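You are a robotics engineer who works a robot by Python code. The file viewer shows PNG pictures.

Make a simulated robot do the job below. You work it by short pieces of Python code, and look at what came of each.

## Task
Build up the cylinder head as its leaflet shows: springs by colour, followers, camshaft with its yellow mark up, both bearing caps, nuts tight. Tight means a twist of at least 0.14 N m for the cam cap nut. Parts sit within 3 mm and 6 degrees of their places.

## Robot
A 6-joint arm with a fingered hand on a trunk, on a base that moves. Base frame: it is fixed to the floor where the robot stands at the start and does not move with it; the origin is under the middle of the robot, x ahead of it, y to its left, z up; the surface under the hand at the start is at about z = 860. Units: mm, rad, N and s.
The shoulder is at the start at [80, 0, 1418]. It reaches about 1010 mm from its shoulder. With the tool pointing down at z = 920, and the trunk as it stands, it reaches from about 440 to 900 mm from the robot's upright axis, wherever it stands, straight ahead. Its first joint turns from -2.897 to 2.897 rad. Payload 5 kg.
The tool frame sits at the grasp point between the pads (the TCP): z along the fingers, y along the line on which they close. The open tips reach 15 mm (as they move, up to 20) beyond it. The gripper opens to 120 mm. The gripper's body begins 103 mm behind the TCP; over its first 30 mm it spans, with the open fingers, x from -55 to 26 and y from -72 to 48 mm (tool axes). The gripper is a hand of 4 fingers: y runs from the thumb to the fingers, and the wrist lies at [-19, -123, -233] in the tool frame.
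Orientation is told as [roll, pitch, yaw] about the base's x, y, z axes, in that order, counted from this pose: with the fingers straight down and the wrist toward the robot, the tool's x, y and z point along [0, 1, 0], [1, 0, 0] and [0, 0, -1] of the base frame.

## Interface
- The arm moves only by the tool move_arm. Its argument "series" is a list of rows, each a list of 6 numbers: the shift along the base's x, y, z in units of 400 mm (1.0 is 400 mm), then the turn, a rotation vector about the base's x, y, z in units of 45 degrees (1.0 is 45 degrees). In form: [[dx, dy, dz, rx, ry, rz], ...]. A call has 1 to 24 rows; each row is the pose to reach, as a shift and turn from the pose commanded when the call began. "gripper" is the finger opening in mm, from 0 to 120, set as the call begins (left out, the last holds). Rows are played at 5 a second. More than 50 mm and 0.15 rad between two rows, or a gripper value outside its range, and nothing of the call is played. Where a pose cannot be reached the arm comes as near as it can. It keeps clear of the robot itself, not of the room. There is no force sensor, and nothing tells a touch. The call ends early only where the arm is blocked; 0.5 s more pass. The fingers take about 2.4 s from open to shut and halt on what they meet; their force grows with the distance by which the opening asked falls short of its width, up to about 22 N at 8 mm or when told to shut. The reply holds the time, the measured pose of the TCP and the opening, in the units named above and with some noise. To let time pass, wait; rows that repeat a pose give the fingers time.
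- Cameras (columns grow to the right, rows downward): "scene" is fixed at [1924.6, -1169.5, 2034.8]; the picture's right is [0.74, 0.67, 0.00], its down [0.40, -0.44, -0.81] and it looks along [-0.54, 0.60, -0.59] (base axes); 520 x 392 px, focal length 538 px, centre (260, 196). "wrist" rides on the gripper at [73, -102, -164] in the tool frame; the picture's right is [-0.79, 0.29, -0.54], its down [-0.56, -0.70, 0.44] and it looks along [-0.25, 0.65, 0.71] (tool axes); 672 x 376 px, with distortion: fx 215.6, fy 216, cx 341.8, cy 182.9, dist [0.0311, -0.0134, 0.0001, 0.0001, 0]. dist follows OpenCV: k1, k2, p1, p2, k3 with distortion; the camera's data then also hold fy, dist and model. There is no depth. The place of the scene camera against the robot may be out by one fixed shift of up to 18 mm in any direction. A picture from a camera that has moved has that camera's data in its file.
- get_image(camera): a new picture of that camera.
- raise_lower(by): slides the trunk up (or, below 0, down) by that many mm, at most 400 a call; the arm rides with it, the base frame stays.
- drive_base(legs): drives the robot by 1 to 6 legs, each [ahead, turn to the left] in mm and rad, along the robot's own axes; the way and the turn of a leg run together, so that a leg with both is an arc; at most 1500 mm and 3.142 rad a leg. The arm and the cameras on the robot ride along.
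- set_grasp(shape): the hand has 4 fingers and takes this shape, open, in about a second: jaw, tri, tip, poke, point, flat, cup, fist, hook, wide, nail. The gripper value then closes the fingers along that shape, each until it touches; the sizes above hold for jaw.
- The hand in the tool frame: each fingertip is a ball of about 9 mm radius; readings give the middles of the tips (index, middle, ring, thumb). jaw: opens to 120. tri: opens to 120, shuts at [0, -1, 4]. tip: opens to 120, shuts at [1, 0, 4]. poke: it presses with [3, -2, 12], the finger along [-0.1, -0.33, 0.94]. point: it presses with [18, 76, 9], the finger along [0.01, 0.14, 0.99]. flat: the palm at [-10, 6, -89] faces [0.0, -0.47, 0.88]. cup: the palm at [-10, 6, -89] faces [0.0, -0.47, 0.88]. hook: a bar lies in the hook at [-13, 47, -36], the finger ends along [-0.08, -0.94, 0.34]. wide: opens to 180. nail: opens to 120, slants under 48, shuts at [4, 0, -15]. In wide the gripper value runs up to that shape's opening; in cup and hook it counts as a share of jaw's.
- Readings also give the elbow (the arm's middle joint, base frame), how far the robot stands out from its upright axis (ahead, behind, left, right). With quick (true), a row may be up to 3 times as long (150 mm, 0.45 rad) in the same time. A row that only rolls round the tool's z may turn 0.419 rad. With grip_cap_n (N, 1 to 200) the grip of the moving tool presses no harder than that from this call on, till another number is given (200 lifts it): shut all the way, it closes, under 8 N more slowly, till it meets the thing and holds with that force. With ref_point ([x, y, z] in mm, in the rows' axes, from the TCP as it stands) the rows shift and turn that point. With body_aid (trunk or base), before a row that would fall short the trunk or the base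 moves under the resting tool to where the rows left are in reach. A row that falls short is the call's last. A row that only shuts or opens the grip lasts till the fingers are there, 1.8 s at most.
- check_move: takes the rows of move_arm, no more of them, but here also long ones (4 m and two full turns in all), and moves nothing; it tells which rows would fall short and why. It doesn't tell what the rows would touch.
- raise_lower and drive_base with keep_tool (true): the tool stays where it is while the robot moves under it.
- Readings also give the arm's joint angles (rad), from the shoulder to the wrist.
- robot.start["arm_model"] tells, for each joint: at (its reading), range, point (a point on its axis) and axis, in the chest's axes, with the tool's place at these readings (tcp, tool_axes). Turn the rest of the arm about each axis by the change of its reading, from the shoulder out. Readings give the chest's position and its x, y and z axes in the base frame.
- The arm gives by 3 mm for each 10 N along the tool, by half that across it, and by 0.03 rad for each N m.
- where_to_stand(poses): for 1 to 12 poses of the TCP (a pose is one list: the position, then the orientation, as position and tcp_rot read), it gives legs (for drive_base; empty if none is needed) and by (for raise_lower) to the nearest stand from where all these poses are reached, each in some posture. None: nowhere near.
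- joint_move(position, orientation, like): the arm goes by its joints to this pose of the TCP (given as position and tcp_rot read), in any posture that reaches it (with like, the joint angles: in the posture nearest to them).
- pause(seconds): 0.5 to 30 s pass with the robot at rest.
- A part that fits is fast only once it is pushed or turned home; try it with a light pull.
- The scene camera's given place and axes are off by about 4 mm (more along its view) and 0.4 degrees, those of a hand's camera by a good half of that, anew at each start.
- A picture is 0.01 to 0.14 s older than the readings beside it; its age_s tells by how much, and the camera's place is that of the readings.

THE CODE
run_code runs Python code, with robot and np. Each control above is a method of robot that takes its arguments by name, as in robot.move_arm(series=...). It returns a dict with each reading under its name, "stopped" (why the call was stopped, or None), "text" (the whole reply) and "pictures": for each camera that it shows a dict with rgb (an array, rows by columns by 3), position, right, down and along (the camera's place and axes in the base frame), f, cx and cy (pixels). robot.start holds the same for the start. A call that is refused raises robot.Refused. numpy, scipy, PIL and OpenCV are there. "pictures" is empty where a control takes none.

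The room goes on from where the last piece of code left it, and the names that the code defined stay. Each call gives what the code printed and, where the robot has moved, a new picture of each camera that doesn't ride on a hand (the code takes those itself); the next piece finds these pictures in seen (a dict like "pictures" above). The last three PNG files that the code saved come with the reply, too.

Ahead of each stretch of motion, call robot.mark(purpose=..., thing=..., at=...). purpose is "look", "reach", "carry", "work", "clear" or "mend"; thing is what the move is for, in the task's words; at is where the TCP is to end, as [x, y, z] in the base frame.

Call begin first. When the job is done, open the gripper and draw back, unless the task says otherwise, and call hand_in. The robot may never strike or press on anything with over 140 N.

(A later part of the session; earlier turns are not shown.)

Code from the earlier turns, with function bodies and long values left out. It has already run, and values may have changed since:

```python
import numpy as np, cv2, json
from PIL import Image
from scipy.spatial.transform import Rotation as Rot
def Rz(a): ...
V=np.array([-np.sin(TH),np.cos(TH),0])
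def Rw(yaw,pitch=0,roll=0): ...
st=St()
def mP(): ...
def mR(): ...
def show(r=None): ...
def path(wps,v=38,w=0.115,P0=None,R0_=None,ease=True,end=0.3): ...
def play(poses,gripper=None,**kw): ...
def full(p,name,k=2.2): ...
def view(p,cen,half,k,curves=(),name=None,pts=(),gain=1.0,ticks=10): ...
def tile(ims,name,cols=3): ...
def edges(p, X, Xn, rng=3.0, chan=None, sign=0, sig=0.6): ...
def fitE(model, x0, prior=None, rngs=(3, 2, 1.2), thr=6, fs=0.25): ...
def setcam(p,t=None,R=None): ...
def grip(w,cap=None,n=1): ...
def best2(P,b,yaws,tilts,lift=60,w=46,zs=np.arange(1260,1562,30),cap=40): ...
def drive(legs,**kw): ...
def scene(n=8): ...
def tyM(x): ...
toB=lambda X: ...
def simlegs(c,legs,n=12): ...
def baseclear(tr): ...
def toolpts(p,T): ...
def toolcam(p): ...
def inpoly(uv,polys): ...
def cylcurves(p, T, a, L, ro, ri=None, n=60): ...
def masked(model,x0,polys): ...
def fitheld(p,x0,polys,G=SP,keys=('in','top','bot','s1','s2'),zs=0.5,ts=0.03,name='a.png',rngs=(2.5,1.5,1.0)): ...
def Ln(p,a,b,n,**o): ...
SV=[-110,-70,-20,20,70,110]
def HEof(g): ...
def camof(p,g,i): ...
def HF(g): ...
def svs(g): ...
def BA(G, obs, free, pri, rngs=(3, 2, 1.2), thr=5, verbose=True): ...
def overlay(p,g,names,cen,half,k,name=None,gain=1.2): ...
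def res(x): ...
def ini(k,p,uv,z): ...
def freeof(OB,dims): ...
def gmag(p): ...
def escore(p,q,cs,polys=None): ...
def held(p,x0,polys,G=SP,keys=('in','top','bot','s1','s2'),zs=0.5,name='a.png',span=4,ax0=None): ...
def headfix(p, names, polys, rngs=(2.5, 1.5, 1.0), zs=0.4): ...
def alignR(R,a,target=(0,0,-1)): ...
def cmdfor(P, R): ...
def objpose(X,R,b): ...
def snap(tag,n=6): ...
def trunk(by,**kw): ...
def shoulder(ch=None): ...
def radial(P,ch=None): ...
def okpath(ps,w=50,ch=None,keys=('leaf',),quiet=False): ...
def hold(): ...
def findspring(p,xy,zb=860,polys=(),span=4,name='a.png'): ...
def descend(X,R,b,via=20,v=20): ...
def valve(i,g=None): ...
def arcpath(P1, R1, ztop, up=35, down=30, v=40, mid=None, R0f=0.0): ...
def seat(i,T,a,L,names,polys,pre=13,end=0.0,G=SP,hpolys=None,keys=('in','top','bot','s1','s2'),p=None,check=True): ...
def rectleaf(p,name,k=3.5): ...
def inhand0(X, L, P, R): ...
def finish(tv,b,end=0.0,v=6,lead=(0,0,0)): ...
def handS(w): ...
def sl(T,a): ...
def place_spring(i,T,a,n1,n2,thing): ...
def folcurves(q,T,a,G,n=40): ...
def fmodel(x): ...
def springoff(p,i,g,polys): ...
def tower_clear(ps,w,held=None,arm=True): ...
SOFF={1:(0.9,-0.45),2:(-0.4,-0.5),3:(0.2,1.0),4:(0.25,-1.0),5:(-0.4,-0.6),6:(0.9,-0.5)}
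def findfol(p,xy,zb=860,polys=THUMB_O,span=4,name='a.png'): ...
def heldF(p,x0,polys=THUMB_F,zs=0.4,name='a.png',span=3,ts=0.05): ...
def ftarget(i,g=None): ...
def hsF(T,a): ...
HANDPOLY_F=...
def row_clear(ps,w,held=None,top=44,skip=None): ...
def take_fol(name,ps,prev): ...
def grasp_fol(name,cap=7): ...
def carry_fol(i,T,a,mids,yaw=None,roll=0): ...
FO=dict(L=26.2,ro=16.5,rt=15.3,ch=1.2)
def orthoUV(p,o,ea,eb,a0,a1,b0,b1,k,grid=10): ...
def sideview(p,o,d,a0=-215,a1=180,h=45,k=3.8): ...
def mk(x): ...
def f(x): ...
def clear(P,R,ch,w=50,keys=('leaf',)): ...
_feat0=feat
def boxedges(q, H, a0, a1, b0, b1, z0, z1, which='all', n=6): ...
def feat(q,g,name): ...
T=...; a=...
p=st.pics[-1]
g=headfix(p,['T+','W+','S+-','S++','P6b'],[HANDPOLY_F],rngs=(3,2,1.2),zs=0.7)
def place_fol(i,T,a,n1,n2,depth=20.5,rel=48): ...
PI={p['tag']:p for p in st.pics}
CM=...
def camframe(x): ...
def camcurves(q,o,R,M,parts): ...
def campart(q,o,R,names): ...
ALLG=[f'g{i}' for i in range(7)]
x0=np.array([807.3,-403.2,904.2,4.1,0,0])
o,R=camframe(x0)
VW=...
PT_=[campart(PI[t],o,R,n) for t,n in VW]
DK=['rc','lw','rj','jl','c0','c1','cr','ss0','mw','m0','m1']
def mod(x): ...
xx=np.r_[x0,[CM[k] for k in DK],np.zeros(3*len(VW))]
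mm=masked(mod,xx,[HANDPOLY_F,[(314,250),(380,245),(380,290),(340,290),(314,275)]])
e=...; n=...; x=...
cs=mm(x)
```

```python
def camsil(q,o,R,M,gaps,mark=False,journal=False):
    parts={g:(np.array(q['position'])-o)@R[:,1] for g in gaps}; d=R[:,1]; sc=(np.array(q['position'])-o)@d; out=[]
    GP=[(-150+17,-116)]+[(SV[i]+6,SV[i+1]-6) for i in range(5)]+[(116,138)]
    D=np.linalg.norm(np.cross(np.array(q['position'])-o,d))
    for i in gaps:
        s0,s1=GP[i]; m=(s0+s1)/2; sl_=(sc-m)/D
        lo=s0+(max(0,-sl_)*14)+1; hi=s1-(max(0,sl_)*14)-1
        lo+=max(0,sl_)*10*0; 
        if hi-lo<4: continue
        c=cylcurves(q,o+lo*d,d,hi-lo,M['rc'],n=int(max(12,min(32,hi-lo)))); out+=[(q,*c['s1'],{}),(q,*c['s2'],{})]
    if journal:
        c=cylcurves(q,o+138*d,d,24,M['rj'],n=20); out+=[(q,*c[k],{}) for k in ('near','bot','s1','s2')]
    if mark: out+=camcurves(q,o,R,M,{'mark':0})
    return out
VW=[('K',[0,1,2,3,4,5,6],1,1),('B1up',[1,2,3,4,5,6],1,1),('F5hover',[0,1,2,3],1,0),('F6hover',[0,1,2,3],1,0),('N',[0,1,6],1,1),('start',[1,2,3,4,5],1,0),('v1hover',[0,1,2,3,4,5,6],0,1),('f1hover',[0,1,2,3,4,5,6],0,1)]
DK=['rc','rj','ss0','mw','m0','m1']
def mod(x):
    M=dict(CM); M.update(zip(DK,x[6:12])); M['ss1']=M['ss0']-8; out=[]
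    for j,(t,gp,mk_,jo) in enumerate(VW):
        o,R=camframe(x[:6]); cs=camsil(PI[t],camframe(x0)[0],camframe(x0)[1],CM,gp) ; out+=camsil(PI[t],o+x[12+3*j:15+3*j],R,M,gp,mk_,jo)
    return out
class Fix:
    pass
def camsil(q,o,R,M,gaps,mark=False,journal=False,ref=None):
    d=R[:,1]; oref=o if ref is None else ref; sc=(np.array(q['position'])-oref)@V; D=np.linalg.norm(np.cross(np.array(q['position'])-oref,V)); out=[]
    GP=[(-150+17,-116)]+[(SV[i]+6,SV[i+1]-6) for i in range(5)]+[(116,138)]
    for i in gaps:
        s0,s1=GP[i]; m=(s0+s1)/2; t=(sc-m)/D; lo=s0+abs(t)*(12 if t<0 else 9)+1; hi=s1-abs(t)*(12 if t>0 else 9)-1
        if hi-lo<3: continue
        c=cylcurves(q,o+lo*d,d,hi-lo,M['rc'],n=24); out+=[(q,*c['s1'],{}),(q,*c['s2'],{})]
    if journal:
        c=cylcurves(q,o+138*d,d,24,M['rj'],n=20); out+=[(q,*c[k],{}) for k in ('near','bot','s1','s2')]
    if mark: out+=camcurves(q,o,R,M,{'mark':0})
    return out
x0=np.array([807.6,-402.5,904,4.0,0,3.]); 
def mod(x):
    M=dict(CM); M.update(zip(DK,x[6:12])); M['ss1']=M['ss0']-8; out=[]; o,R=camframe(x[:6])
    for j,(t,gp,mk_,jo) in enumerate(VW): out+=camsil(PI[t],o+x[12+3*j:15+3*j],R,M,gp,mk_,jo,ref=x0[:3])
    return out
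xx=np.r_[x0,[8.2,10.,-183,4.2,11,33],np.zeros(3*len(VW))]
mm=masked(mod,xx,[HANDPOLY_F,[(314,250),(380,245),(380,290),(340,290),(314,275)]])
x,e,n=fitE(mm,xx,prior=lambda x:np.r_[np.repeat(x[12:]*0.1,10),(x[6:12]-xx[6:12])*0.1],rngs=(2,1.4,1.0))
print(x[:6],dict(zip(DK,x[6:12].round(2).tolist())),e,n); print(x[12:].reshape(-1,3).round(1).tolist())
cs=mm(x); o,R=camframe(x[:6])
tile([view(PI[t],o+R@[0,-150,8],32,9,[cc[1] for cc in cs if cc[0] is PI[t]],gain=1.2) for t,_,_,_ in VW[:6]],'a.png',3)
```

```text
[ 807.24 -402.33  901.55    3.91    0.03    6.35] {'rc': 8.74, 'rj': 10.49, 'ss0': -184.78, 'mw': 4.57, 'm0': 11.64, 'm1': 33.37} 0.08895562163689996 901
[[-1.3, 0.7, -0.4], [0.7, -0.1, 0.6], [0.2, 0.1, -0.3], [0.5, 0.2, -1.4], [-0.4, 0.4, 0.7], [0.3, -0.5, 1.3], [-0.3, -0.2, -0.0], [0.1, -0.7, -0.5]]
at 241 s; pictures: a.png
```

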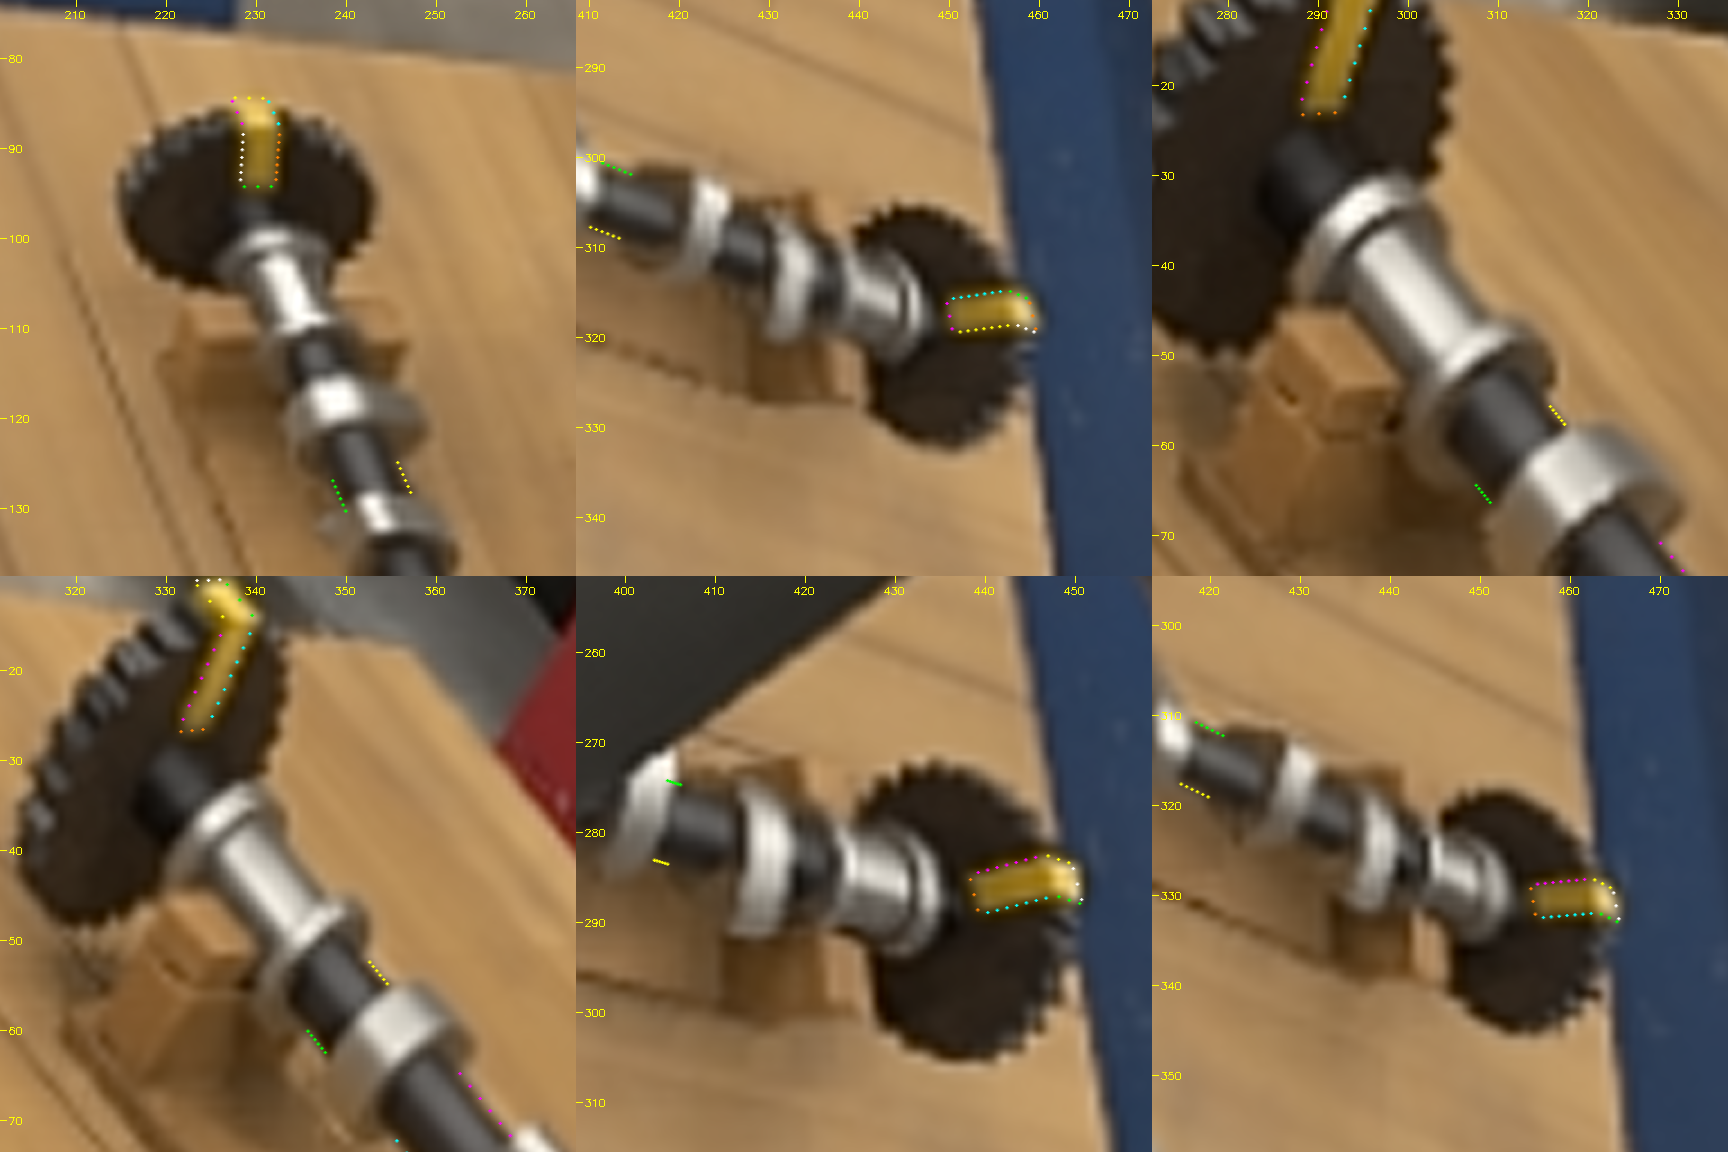

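```python
XC=x[:6].copy(); CM.update(zip(DK,x[6:12])); CM['ss1']=CM['ss0']-8
o,RC=camframe(XC); SG=-45.; Xg=o+SG*RC[:,1]; GS=np.array([0.2,-0.8,1.3])   # shaft axis in the tool frame at the grasp
Rb=Rw(XC[3],3,0); Ph=Xg-Rb@GS+[0,0,48]; P0=st.P.copy()
ps=path([(P0+[0,0,32],None),(P0+[-45,-25,52],Rw(4)),((850,-150,1030),Rw(4,1)),((815,-380,985),Rb),(Ph,Rb)]); tc=tower_clear(ps,48); rc=row_clear(ps[2:],48); print(tc,rc)
robot.mark(purpose='reach',thing='camshaft',at=[float(v) for v in Xg-Rb@GS])
if okpath(ps,48) and min(tc)>5 and min(rc)>5:
    play(ps,gripper=50); show(); p=snap('camhover'); full(p,'a.png')
```

```text
[8, 12, 29, 52, 74, 73, 71, 63, 38, 32, 39, 57, 82, 112, 143, 170, 187, 196] [29, 31, 35, 42, 48, 56, 62, 68, 82, 103, 130, 159, 190, 221, 240, 249]
rows 18 clear 36 q4min 1.13 q6min -1.65 maxdq 0.18
t 244.6 stop None pos [808.8, -449.5, 951.4] rot [0.34 2.86 4.07] w 48.0 err [-2.39 -2.13  0.61] [ 0.35 -0.11  0.14] chest [ 135.3  -195.5     0.09 1414.9 ]
  tips [[12.7, 33.5, 5.0], [-10.9, 33.9, 4.9], [-32.4, -7.8, -66.2], [0.2, -34.9, 4.4]] q [0.625, 0.529, 0.0, 1.473, 0.33, -1.497, -0.545]
at 245 s; pictures: scene, a.png
```

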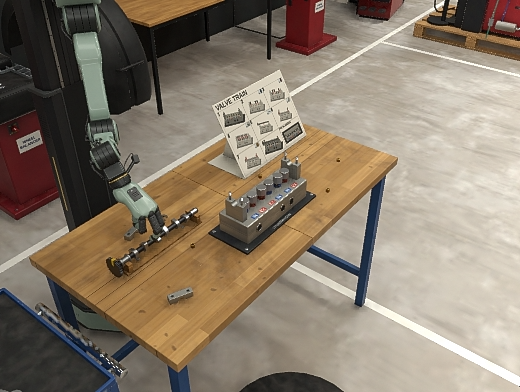

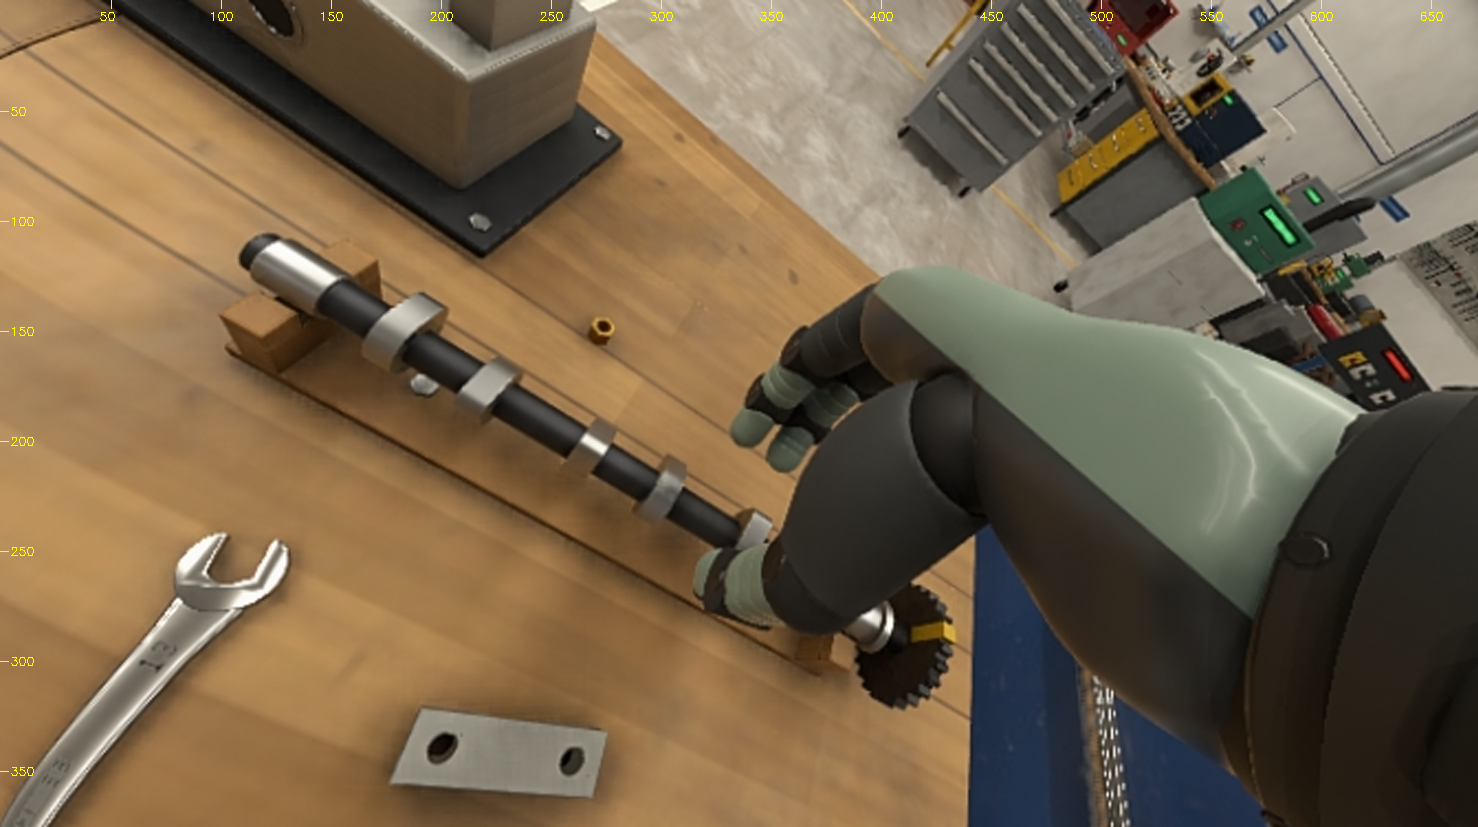

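```python
import inspect
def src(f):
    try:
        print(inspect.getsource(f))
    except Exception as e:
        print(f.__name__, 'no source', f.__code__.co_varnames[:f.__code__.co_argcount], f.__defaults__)
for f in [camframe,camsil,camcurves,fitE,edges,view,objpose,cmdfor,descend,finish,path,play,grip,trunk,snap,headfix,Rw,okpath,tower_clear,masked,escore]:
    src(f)
print(XC, SG, Xg, GS, Rb)
print(CM)
print(st.P, st.R)
print(st.last['text'])
```

```text
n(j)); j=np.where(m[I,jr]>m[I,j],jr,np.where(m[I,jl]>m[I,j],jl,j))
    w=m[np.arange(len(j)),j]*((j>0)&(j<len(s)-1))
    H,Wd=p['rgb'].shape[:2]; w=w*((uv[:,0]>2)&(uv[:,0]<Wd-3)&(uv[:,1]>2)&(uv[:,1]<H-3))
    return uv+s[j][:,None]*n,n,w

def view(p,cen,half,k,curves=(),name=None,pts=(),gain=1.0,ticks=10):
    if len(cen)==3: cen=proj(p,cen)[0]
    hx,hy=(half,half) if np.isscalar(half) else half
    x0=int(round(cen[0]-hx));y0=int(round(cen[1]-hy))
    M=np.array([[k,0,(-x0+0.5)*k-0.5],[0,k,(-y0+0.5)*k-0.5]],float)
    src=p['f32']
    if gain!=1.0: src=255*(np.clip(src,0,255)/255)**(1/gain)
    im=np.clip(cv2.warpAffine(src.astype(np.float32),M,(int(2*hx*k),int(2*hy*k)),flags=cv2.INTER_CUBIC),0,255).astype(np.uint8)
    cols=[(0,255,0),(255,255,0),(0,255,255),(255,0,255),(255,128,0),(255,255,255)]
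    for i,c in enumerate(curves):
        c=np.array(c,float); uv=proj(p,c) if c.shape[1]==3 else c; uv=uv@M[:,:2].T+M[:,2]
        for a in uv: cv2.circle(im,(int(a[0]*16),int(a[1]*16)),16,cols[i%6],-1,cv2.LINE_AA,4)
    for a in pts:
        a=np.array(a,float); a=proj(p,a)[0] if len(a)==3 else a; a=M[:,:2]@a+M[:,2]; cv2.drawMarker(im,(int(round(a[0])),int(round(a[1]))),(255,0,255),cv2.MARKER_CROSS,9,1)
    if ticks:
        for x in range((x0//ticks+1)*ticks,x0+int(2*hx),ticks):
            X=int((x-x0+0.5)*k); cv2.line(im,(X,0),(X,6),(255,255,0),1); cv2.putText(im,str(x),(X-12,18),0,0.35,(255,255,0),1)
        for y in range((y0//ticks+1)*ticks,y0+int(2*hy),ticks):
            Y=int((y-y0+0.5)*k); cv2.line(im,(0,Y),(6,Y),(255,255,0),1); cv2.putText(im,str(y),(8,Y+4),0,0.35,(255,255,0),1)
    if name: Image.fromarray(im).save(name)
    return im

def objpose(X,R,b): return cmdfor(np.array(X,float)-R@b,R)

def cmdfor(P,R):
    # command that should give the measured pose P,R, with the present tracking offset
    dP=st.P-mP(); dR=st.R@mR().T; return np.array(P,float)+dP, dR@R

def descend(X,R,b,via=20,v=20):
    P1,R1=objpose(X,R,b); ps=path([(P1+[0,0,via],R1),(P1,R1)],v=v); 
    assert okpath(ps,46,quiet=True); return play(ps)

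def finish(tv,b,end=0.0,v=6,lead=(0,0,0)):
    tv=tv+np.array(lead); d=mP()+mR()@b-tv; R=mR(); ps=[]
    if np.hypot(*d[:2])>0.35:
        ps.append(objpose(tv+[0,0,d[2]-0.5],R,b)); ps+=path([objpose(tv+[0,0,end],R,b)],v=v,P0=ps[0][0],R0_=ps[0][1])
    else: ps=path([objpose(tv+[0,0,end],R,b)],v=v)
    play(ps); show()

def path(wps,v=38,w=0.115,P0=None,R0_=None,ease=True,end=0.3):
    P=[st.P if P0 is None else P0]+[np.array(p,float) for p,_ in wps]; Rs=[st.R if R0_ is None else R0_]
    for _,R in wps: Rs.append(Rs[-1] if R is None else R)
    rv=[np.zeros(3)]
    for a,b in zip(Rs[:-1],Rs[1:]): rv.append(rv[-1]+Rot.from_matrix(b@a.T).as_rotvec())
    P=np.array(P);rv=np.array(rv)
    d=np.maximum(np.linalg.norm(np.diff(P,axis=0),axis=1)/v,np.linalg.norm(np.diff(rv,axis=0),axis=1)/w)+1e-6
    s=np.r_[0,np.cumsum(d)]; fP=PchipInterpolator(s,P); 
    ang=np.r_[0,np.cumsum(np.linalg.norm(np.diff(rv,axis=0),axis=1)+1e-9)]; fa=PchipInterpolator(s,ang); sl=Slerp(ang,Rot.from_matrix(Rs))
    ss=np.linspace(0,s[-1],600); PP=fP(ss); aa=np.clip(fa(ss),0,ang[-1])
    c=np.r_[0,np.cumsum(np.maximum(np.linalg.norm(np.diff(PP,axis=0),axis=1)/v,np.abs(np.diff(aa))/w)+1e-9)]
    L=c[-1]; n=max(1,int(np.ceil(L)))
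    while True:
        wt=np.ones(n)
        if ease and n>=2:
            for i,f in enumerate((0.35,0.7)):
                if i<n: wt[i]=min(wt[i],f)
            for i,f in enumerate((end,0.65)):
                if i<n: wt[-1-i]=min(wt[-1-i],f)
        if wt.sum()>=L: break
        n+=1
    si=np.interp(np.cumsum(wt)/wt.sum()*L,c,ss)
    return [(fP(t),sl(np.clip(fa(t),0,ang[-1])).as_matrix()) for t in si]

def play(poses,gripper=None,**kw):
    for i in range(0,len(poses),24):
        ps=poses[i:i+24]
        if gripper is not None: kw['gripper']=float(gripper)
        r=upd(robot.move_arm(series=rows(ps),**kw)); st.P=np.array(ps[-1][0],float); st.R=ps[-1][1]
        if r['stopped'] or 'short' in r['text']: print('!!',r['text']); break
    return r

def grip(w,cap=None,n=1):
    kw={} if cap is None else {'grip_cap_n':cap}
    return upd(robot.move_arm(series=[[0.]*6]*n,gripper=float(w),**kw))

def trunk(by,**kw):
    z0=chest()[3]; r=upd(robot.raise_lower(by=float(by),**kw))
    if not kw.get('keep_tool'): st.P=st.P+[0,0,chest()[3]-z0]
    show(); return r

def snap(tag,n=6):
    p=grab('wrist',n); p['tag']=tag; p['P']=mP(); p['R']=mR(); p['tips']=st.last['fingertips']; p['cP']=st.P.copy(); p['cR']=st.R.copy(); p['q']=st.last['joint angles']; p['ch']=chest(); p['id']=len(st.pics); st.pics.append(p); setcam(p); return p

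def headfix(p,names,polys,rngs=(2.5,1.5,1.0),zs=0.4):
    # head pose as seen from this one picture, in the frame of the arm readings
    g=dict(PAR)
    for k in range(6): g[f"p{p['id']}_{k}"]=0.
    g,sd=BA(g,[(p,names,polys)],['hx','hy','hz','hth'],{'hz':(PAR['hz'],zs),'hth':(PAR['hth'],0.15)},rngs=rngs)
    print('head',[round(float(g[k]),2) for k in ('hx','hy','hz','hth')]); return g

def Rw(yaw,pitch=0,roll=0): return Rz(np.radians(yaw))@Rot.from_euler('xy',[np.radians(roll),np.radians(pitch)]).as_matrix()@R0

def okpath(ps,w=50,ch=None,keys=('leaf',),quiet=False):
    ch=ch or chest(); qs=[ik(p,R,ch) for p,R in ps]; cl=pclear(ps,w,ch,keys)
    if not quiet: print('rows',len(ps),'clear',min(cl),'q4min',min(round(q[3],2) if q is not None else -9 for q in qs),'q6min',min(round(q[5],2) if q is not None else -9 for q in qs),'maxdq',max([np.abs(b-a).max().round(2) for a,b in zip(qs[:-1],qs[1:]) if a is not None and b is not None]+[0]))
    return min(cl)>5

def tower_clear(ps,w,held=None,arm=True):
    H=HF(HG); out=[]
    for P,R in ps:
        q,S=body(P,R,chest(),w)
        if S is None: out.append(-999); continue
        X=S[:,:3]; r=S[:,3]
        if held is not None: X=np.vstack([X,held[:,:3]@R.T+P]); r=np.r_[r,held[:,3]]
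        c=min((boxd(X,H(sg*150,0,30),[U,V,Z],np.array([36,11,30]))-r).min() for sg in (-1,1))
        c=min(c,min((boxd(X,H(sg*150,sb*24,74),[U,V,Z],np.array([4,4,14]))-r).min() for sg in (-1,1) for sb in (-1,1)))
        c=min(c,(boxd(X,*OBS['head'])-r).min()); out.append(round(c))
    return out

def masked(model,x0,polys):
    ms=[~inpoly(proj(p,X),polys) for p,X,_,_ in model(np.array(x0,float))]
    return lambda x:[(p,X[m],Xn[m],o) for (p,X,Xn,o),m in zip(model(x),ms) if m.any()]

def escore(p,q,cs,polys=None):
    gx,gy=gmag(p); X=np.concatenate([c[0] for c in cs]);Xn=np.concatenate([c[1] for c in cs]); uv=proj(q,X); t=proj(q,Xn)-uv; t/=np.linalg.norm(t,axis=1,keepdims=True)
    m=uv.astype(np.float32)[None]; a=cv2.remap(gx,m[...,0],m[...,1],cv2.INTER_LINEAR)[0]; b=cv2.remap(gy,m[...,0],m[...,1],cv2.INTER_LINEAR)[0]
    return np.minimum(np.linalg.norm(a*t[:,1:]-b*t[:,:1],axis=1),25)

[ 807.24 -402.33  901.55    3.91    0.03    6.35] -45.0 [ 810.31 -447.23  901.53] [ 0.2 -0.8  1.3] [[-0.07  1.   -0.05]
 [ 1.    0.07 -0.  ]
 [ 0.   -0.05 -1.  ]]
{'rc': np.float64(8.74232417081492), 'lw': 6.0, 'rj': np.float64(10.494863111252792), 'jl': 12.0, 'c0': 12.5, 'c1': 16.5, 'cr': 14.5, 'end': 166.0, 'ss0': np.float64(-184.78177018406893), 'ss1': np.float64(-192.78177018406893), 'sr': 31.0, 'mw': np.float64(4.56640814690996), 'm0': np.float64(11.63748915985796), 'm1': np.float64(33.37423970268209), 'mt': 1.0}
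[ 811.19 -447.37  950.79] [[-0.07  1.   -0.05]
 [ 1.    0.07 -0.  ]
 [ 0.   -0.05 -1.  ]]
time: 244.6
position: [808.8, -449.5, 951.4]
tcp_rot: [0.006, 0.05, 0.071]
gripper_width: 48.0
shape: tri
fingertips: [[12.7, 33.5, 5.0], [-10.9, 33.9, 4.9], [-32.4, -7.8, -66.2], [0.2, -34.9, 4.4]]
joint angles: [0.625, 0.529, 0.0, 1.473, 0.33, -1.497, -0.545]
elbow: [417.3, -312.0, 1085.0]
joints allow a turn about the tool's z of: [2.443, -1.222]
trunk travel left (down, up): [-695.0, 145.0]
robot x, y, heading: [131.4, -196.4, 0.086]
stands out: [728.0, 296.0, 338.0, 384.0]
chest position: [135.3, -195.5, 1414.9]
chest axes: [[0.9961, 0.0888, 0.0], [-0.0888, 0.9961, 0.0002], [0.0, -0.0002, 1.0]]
at 245 s; pictures: none, as the robot has not moved
```

```python
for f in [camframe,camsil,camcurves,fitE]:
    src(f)
p=st.pics[-1]; print(p['tag'])
Image.fromarray(cv2.resize(p['rgb'],None,fx=2,fy=2,interpolation=cv2.INTER_CUBIC)).save('a.png')
```

```text
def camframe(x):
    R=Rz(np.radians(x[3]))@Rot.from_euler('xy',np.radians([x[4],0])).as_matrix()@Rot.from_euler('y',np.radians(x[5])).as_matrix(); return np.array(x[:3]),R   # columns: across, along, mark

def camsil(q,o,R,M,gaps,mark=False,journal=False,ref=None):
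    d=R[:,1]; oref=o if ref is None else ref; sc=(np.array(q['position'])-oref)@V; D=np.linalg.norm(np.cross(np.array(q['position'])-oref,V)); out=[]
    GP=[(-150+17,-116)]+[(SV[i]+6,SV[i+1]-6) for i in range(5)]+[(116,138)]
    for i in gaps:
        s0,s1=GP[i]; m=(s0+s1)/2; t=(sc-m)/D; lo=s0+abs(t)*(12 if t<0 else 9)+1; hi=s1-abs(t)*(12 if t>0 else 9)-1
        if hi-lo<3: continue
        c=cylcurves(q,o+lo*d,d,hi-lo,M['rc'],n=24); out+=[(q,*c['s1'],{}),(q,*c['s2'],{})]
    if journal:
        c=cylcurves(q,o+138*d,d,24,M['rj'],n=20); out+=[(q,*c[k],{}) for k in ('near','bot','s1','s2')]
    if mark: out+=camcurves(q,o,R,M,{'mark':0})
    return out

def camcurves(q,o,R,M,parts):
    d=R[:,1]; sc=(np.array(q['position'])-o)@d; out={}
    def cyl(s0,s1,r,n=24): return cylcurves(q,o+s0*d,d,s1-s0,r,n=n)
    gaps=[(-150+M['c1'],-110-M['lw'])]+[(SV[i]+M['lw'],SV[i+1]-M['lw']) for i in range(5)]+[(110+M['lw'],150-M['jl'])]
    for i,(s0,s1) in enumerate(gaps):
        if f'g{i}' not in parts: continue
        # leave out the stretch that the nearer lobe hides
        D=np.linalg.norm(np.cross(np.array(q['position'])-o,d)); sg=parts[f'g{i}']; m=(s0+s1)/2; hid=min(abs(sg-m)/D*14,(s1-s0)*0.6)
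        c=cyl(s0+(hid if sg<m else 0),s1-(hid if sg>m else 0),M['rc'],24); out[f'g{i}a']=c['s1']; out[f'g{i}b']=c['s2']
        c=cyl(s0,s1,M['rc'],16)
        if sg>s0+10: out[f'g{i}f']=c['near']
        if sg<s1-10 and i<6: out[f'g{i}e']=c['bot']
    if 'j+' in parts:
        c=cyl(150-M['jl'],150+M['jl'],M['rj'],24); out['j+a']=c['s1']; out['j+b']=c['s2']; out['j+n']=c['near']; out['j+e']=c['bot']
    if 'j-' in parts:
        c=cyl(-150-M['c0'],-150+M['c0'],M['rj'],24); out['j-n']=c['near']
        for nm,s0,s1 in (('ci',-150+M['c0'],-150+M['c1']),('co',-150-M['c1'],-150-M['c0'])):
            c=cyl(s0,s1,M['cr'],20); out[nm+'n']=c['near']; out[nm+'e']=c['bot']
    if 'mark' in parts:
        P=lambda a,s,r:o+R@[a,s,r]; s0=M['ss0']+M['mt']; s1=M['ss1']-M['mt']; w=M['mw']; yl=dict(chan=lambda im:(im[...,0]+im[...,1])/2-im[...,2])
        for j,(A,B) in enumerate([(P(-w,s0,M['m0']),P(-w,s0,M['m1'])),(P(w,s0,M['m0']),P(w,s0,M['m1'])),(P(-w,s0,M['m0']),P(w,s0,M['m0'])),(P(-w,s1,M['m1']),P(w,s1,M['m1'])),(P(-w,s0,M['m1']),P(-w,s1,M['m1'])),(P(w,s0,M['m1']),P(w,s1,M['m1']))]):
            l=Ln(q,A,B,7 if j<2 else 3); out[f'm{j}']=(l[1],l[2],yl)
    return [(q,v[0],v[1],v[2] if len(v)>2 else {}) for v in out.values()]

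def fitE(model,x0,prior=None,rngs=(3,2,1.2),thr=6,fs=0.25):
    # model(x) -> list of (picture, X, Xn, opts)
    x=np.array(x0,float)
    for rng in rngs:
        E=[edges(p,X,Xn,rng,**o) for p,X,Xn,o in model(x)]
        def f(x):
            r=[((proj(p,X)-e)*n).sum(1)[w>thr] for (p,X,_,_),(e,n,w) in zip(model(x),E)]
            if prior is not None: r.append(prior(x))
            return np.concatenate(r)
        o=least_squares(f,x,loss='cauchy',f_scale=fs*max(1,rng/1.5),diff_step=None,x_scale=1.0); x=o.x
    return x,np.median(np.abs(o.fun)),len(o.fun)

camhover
at 245 s; pictures: a.png
```

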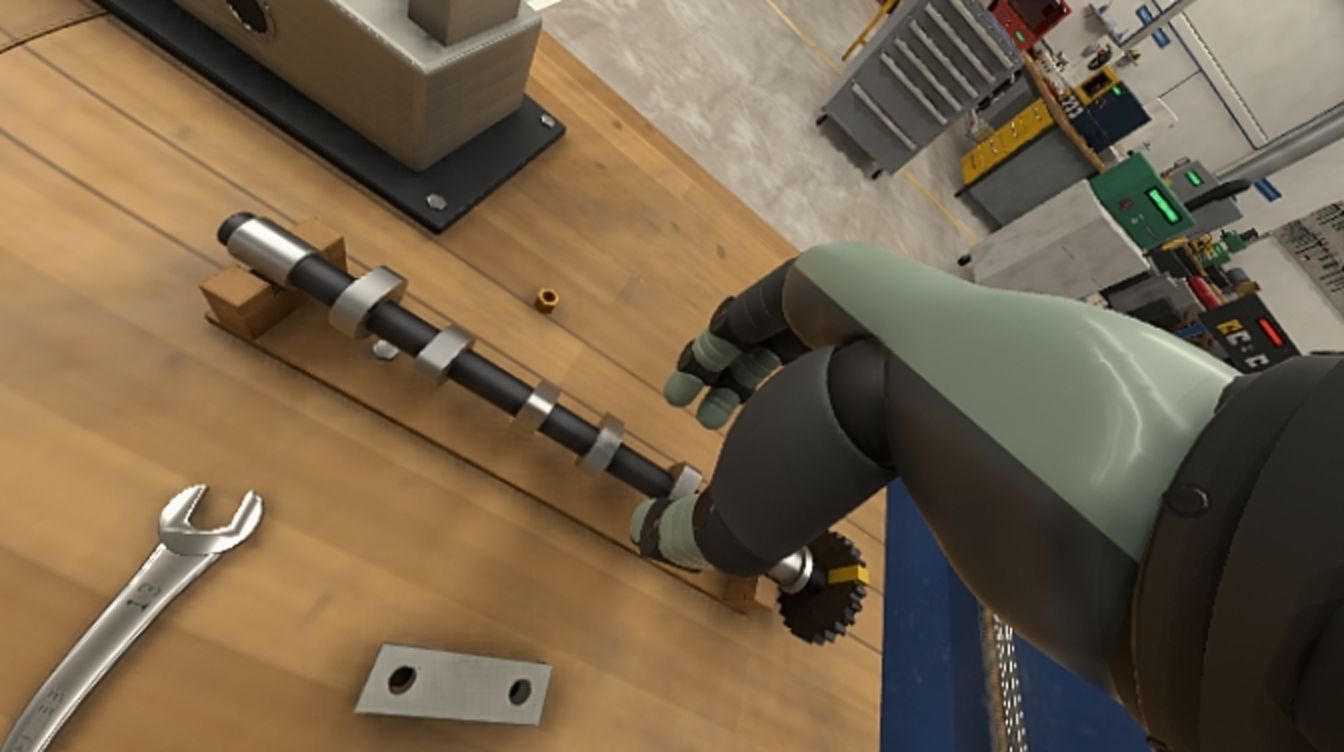

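```python
p=st.pics[-1]
def mod(x):
    o,R=camframe(x); return camsil(p,o,R,CM,[2,3,4,5,6],mark=True,journal=True,ref=XC[:3])
x0=np.array(XC,float)
pri=lambda x:np.r_[(x[2]-x0[2])/0.5*0.5,(x[4]-x0[4])/0.1*0.5,(x[3]-x0[3])/0.5*0.3]
x,r,n=fitE(mod,x0,pri,rngs=(3,2,1.2)); print(x,r,n, x-x0)
cs=[c[1] for c in mod(x)]
view(p,(270,215),(175,120),4,cs,'a.png',gain=1.3)
view(p,(412,290),(35,35),12,cs,'b.png',gain=1.6)
XC2=x
```

```text
[ 808.32 -402.67  901.33    3.88    0.05    6.92] 0.11293119354738787 115 [ 1.08 -0.33 -0.22 -0.03  0.02  0.56]
at 245 s; pictures: a.png, b.png
```

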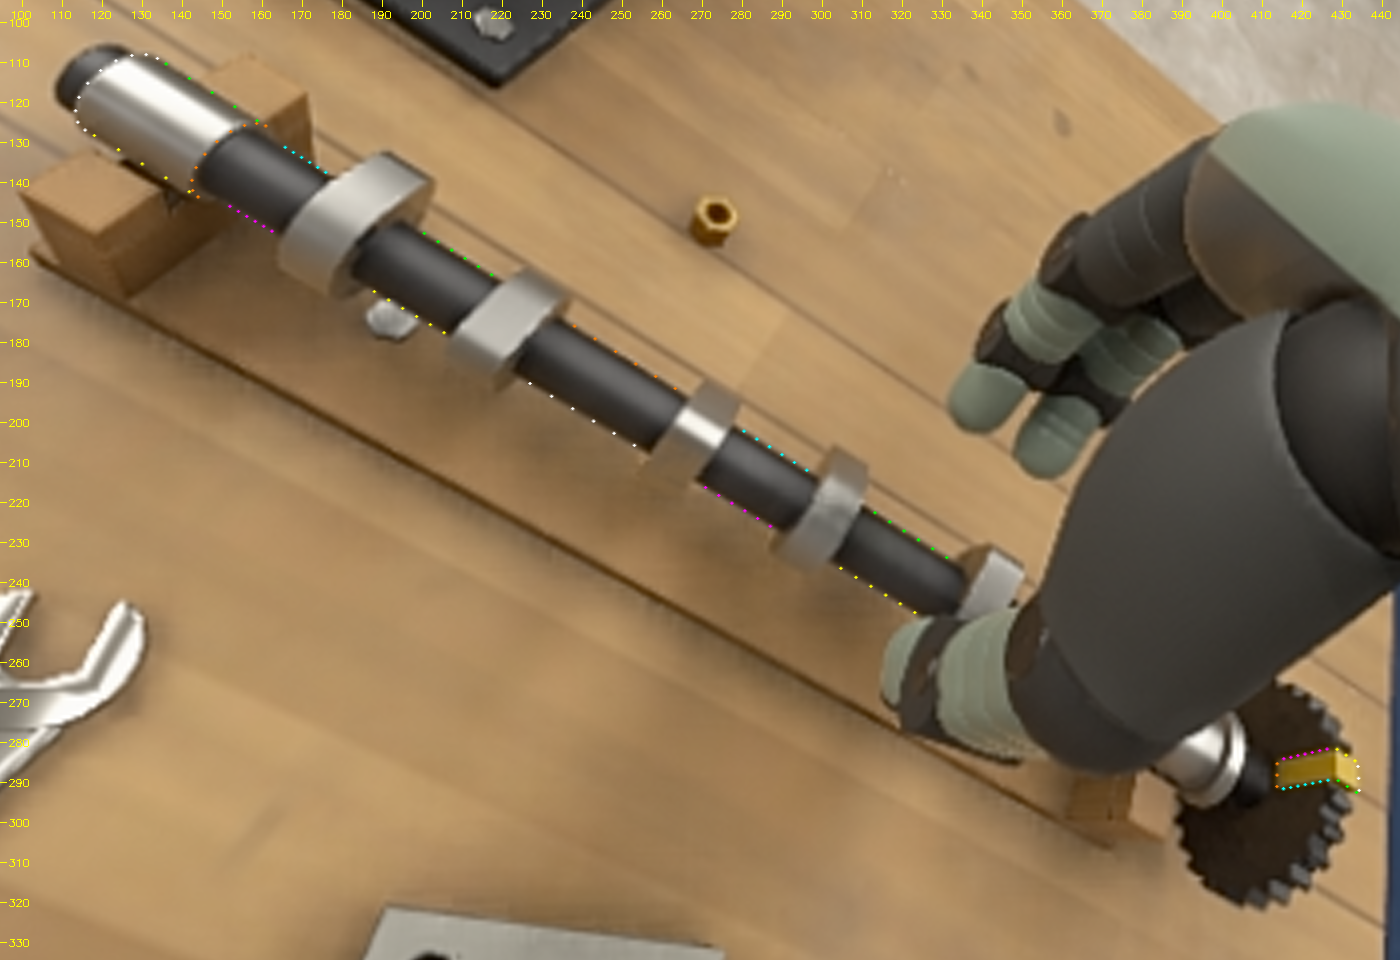

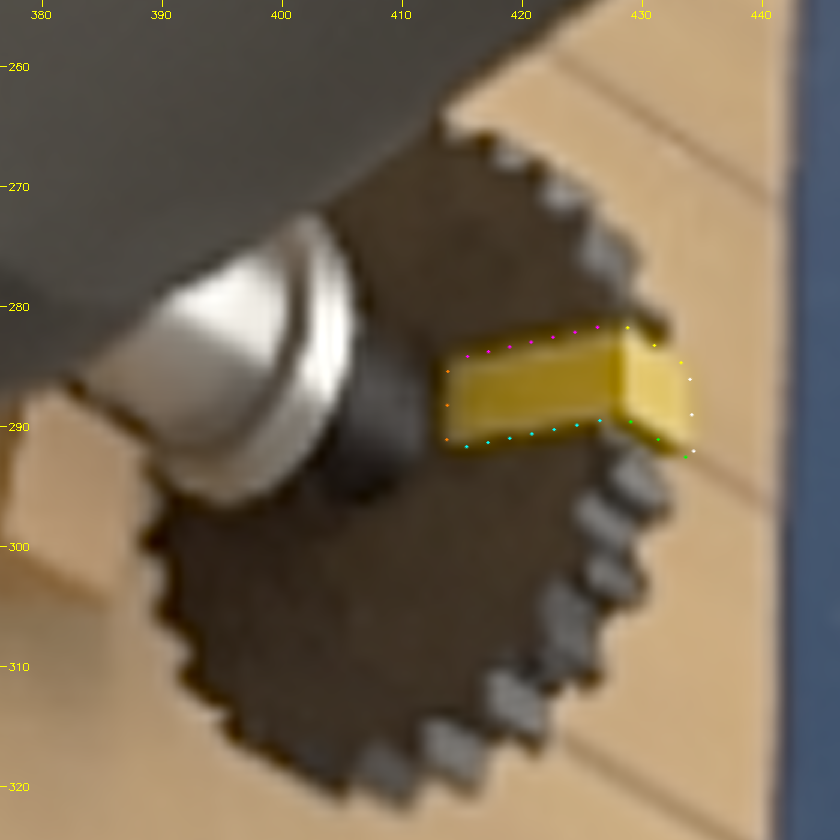

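```python
seenw=set()
for q in st.pics:
    t=np.array(q['tips']); k=round(t[0,1]-t[3,1])
    if t[2,2]<-20 and k not in seenw: seenw.add(k); print(q['tag'],t.round(1).tolist())
o,RC=camframe(XC2); Xg=o+SG*RC[:,1]
Rb=Rw(3.88,3); P1,R1=objpose(Xg,Rb,np.array(GS)); print(Xg,P1,st.P,mP())
print(Rot.from_matrix(R1@st.R.T).as_rotvec(degrees=True))
```

```text
B1hover [[11.3, 33.6, 5.0], [-11.0, 34.5, 3.8], [-33.1, -9.2, -65.5], [0.6, -35.4, 3.3]]
B1held [[11.1, 19.0, 5.4], [-11.5, 17.5, 5.4], [-33.0, -9.2, -66.4], [-0.1, -20.1, 4.4]]
B1up [[11.1, 19.0, 5.4], [-11.9, 16.1, 3.8], [-33.0, -5.4, -78.2], [0.4, -18.5, 3.0]]
turn [[10.5, 16.8, 3.6], [-12.1, 15.3, 3.0], [-33.0, -5.4, -78.2], [0.4, -18.5, 3.0]]
arc [[11.6, 17.5, 4.8], [-10.9, 15.7, 4.2], [-33.0, -5.4, -78.2], [0.4, -18.5, 3.0]]
v1hover [[11.0, 15.8, 4.5], [-11.8, 14.8, 4.3], [-33.0, -5.4, -78.2], [-0.3, -17.5, 3.3]]
v1rel [[12.2, 30.9, 5.3], [-12.3, 31.0, 4.1], [-32.3, -8.4, -66.6], [0.1, -32.7, 4.0]]
B2hover [[11.6, 33.7, 4.5], [-11.9, 33.2, 4.1], [-32.3, -8.4, -66.6], [0.0, -34.2, 4.4]]
B2held [[11.5, 16.8, 4.7], [-11.5, 18.2, 3.7], [-33.3, -5.2, -75.7], [0.0, -17.5, 3.6]]
v4rel [[11.8, 30.7, 5.1], [-12.4, 30.9, 4.5], [-33.2, -7.8, -66.3], [-0.1, -32.2, 3.2]]
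B3held [[11.8, 14.7, 4.7], [-11.4, 17.4, 6.1], [-33.2, -7.8, -66.3], [0.1, -22.5, 4.1]]
R3hover [[11.4, 33.3, 4.4], [-10.8, 33.2, 5.2], [-33.5, -8.1, -65.9], [0.0, -33.3, 3.1]]
R1hover [[11.3, 31.7, 5.6], [-11.0, 31.8, 4.2], [-33.8, -7.8, -66.4], [0.0, -32.9, 3.4]]
F5hover [[12.5, 35.7, 5.3], [-10.6, 35.2, 4.8], [-33.7, -8.9, -65.6], [-0.5, -36.9, 2.7]]
F5held [[11.3, 18.8, 5.0], [-11.2, 20.9, 4.7], [-32.7, -8.1, -68.8], [-0.1, -25.2, 4.0]]
f1hover [[12.1, 18.6, 5.5], [-10.6, 21.4, 4.1], [-33.5, -5.0, -78.3], [0.3, -24.8, 2.6]]
f1rel [[12.1, 32.8, 5.4], [-11.2, 34.0, 4.9], [-32.7, -9.9, -65.7], [-0.1, -33.7, 3.6]]
F6held [[10.6, 20.6, 5.3], [-10.8, 20.4, 5.4], [-33.1, -7.7, -70.0], [0.1, -24.3, 3.2]]
F4hover [[11.0, 35.1, 5.5], [-10.7, 36.0, 5.5], [-32.8, -8.4, -65.9], [-0.2, -37.2, 4.0]]
F4held [[10.7, 22.4, 5.2], [-11.4, 21.7, 4.9], [-33.2, -8.0, -68.6], [-0.2, -23.3, 3.9]]
F1hover [[11.6, 36.3, 6.0], [-12.0, 35.3, 4.6], [-32.1, -8.3, -65.9], [-0.2, -37.2, 2.5]]
[ 811.36 -447.56  901.29] [ 814.63 -445.57  901.94] [ 811.19 -447.37  950.79] [ 808.8 -449.5  951.4]
[-0.35  0.11 -0.17]
at 245 s; pictures: none, as the robot has not moved
```

```python
robot.mark(purpose='reach',thing='camshaft',at=[float(a) for a in Xg])
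P1,R1=objpose(Xg,Rb,np.array(GS))
ps=path([(P1+[0,0,22],R1),(P1,R1)],v=18)
print(okpath(ps,50))
play(ps); show()
p=snap('campre')
Image.fromarray(cv2.resize(p['rgb'],None,fx=2,fy=2,interpolation=cv2.INTER_CUBIC)).save('a.png')
def mod(x):
    o,R=camframe(x); return camsil(p,o,R,CM,[3,4,5,6],mark=False,journal=True,ref=XC[:3])
x0=XC2.copy()
pri=lambda x:np.r_[(x[2]-x0[2])/0.5*0.5,(x[4]-x0[4])/0.1*0.5,(x[3]-x0[3])/0.5*0.3,(x[5]-x0[5])]
x,r,n=fitE(mod,x0,pri,rngs=(3,2,1.2)); print(x,r,n, x-x0)
o,RC=camframe(x); print('grasp pt in tool',mR().T@(o+SG*RC[:,1]-mP()))
cs=[c[1] for c in mod(x)]
view(p,(280,190),(200,130),3.5,cs,'b.png',gain=1.3)
```

```text
rows 5 clear 132 q4min 1.37 q6min -1.48 maxdq 0.04
True
t 245.9 stop None pos [812.4, -447.3, 902.5] rot [-0.11  3.21  4.01] w 48.0 err [-2.23 -1.73  0.56] [0.22 0.09 0.27] chest [ 135.4  -195.4     0.09 1414.9 ]
  tips [[12.7, 33.5, 5.0], [-10.9, 33.9, 4.9], [-32.4, -7.8, -66.2], [0.2, -34.9, 4.4]] q [0.614, 0.504, 0.0, 1.37, 0.321, -1.377, -0.578]
[ 808.03 -403.62  902.05    3.96    0.05    6.92] 0.09387869150188037 80 [-0.28 -0.96  0.72  0.08  0.01  0.  ]
grasp pt in tool [-1.12 -1.31  0.57]
at 246 s; pictures: scene, a.png, b.png
```

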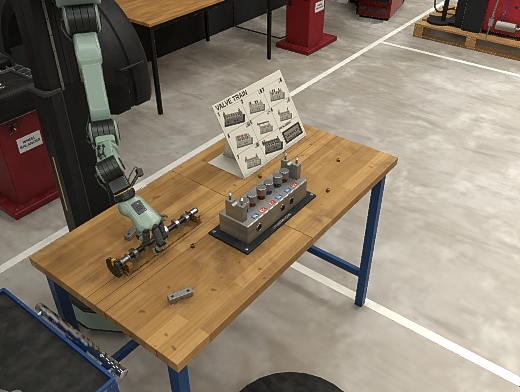

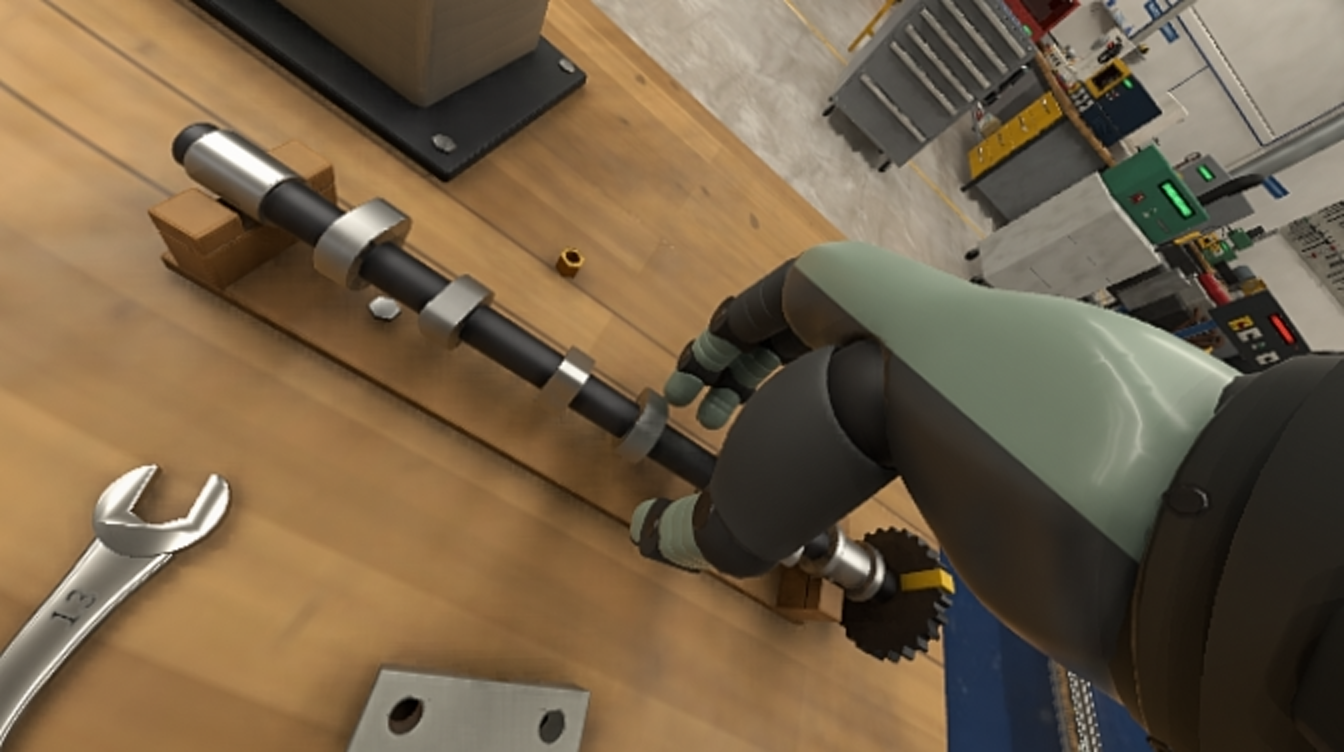

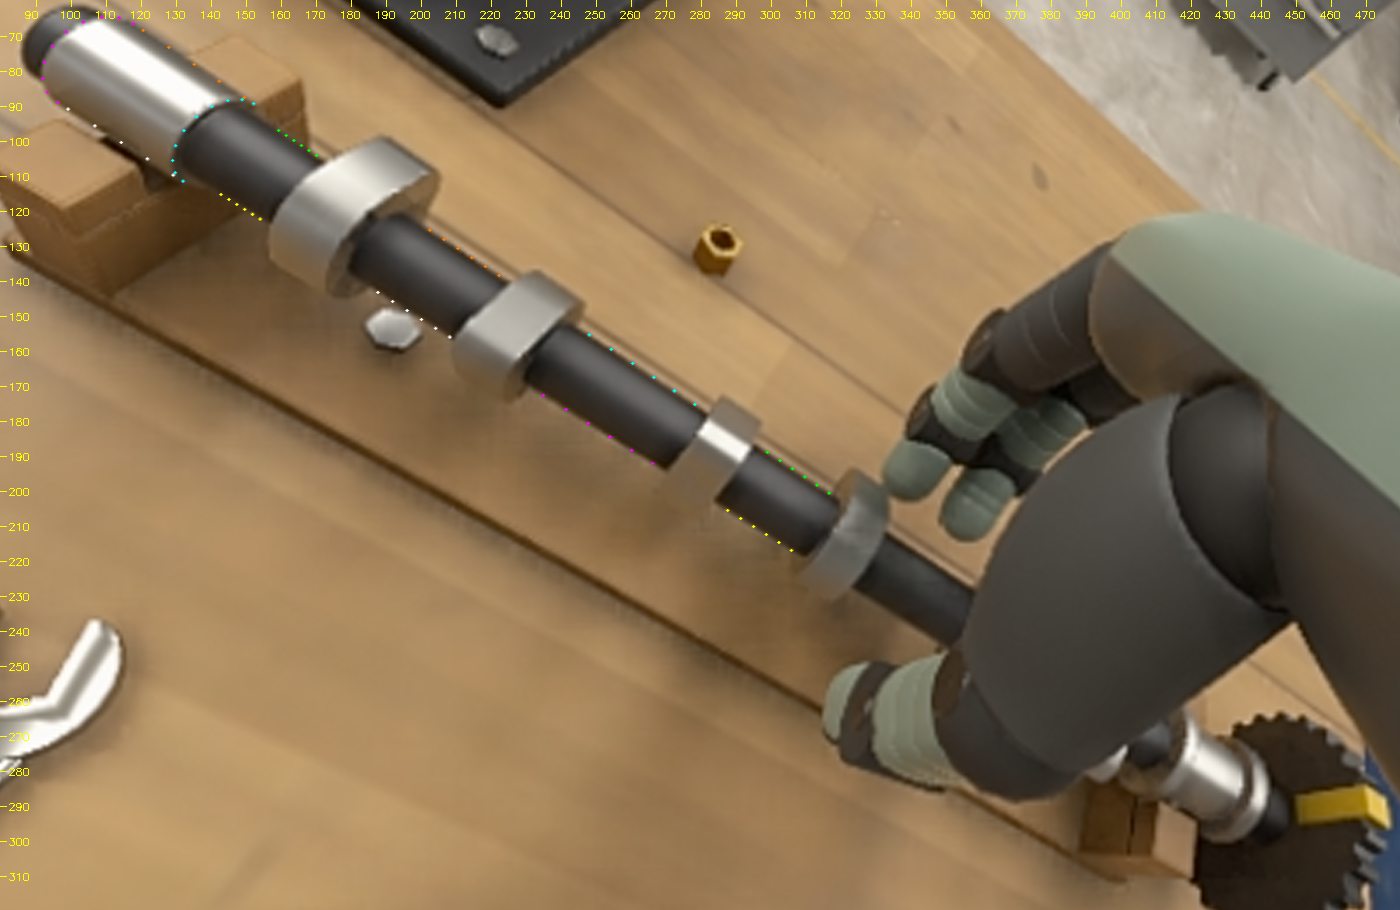

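```python
XC3=x.copy()
r=play([(st.P+mR()@[-1.0,0,0],st.R)]*1,gripper=0,grip_cap_n=200)
show()
if st.last['gripper_width']>22: grip(0); show()
p=snap('camheld')
Image.fromarray(cv2.resize(p['rgb'],None,fx=2,fy=2,interpolation=cv2.INTER_CUBIC)).save('a.png')
```

```text
t 246.6 stop None pos [812.3, -447.3, 902.7] rot [-0.23  3.21  4.01] w 33.3 err [-2.4  -0.73  0.76] [0.11 0.08 0.28] chest [ 135.4  -195.5     0.09 1414.9 ]
  tips [[12.2, 24.5, 4.1], [-11.0, 27.0, 5.4], [-32.4, -7.8, -66.2], [0.5, -27.5, 3.9]] q [0.614, 0.503, 0.0, 1.372, 0.321, -1.377, -0.578]
t 247.3 stop None pos [812.5, -447.6, 902.6] rot [-0.23  3.21  4.01] w 15.7 err [-2.2  -1.03  0.66] [0.11 0.08 0.28] chest [ 135.6  -195.6     0.09 1414.9 ]
  tips [[11.7, 22.3, 5.5], [-11.3, 15.0, 5.3], [-32.4, -7.8, -66.2], [-0.3, -19.5, 3.7]] q [0.614, 0.503, 0.0, 1.372, 0.321, -1.377, -0.578]
at 247 s; pictures: scene, a.png
```

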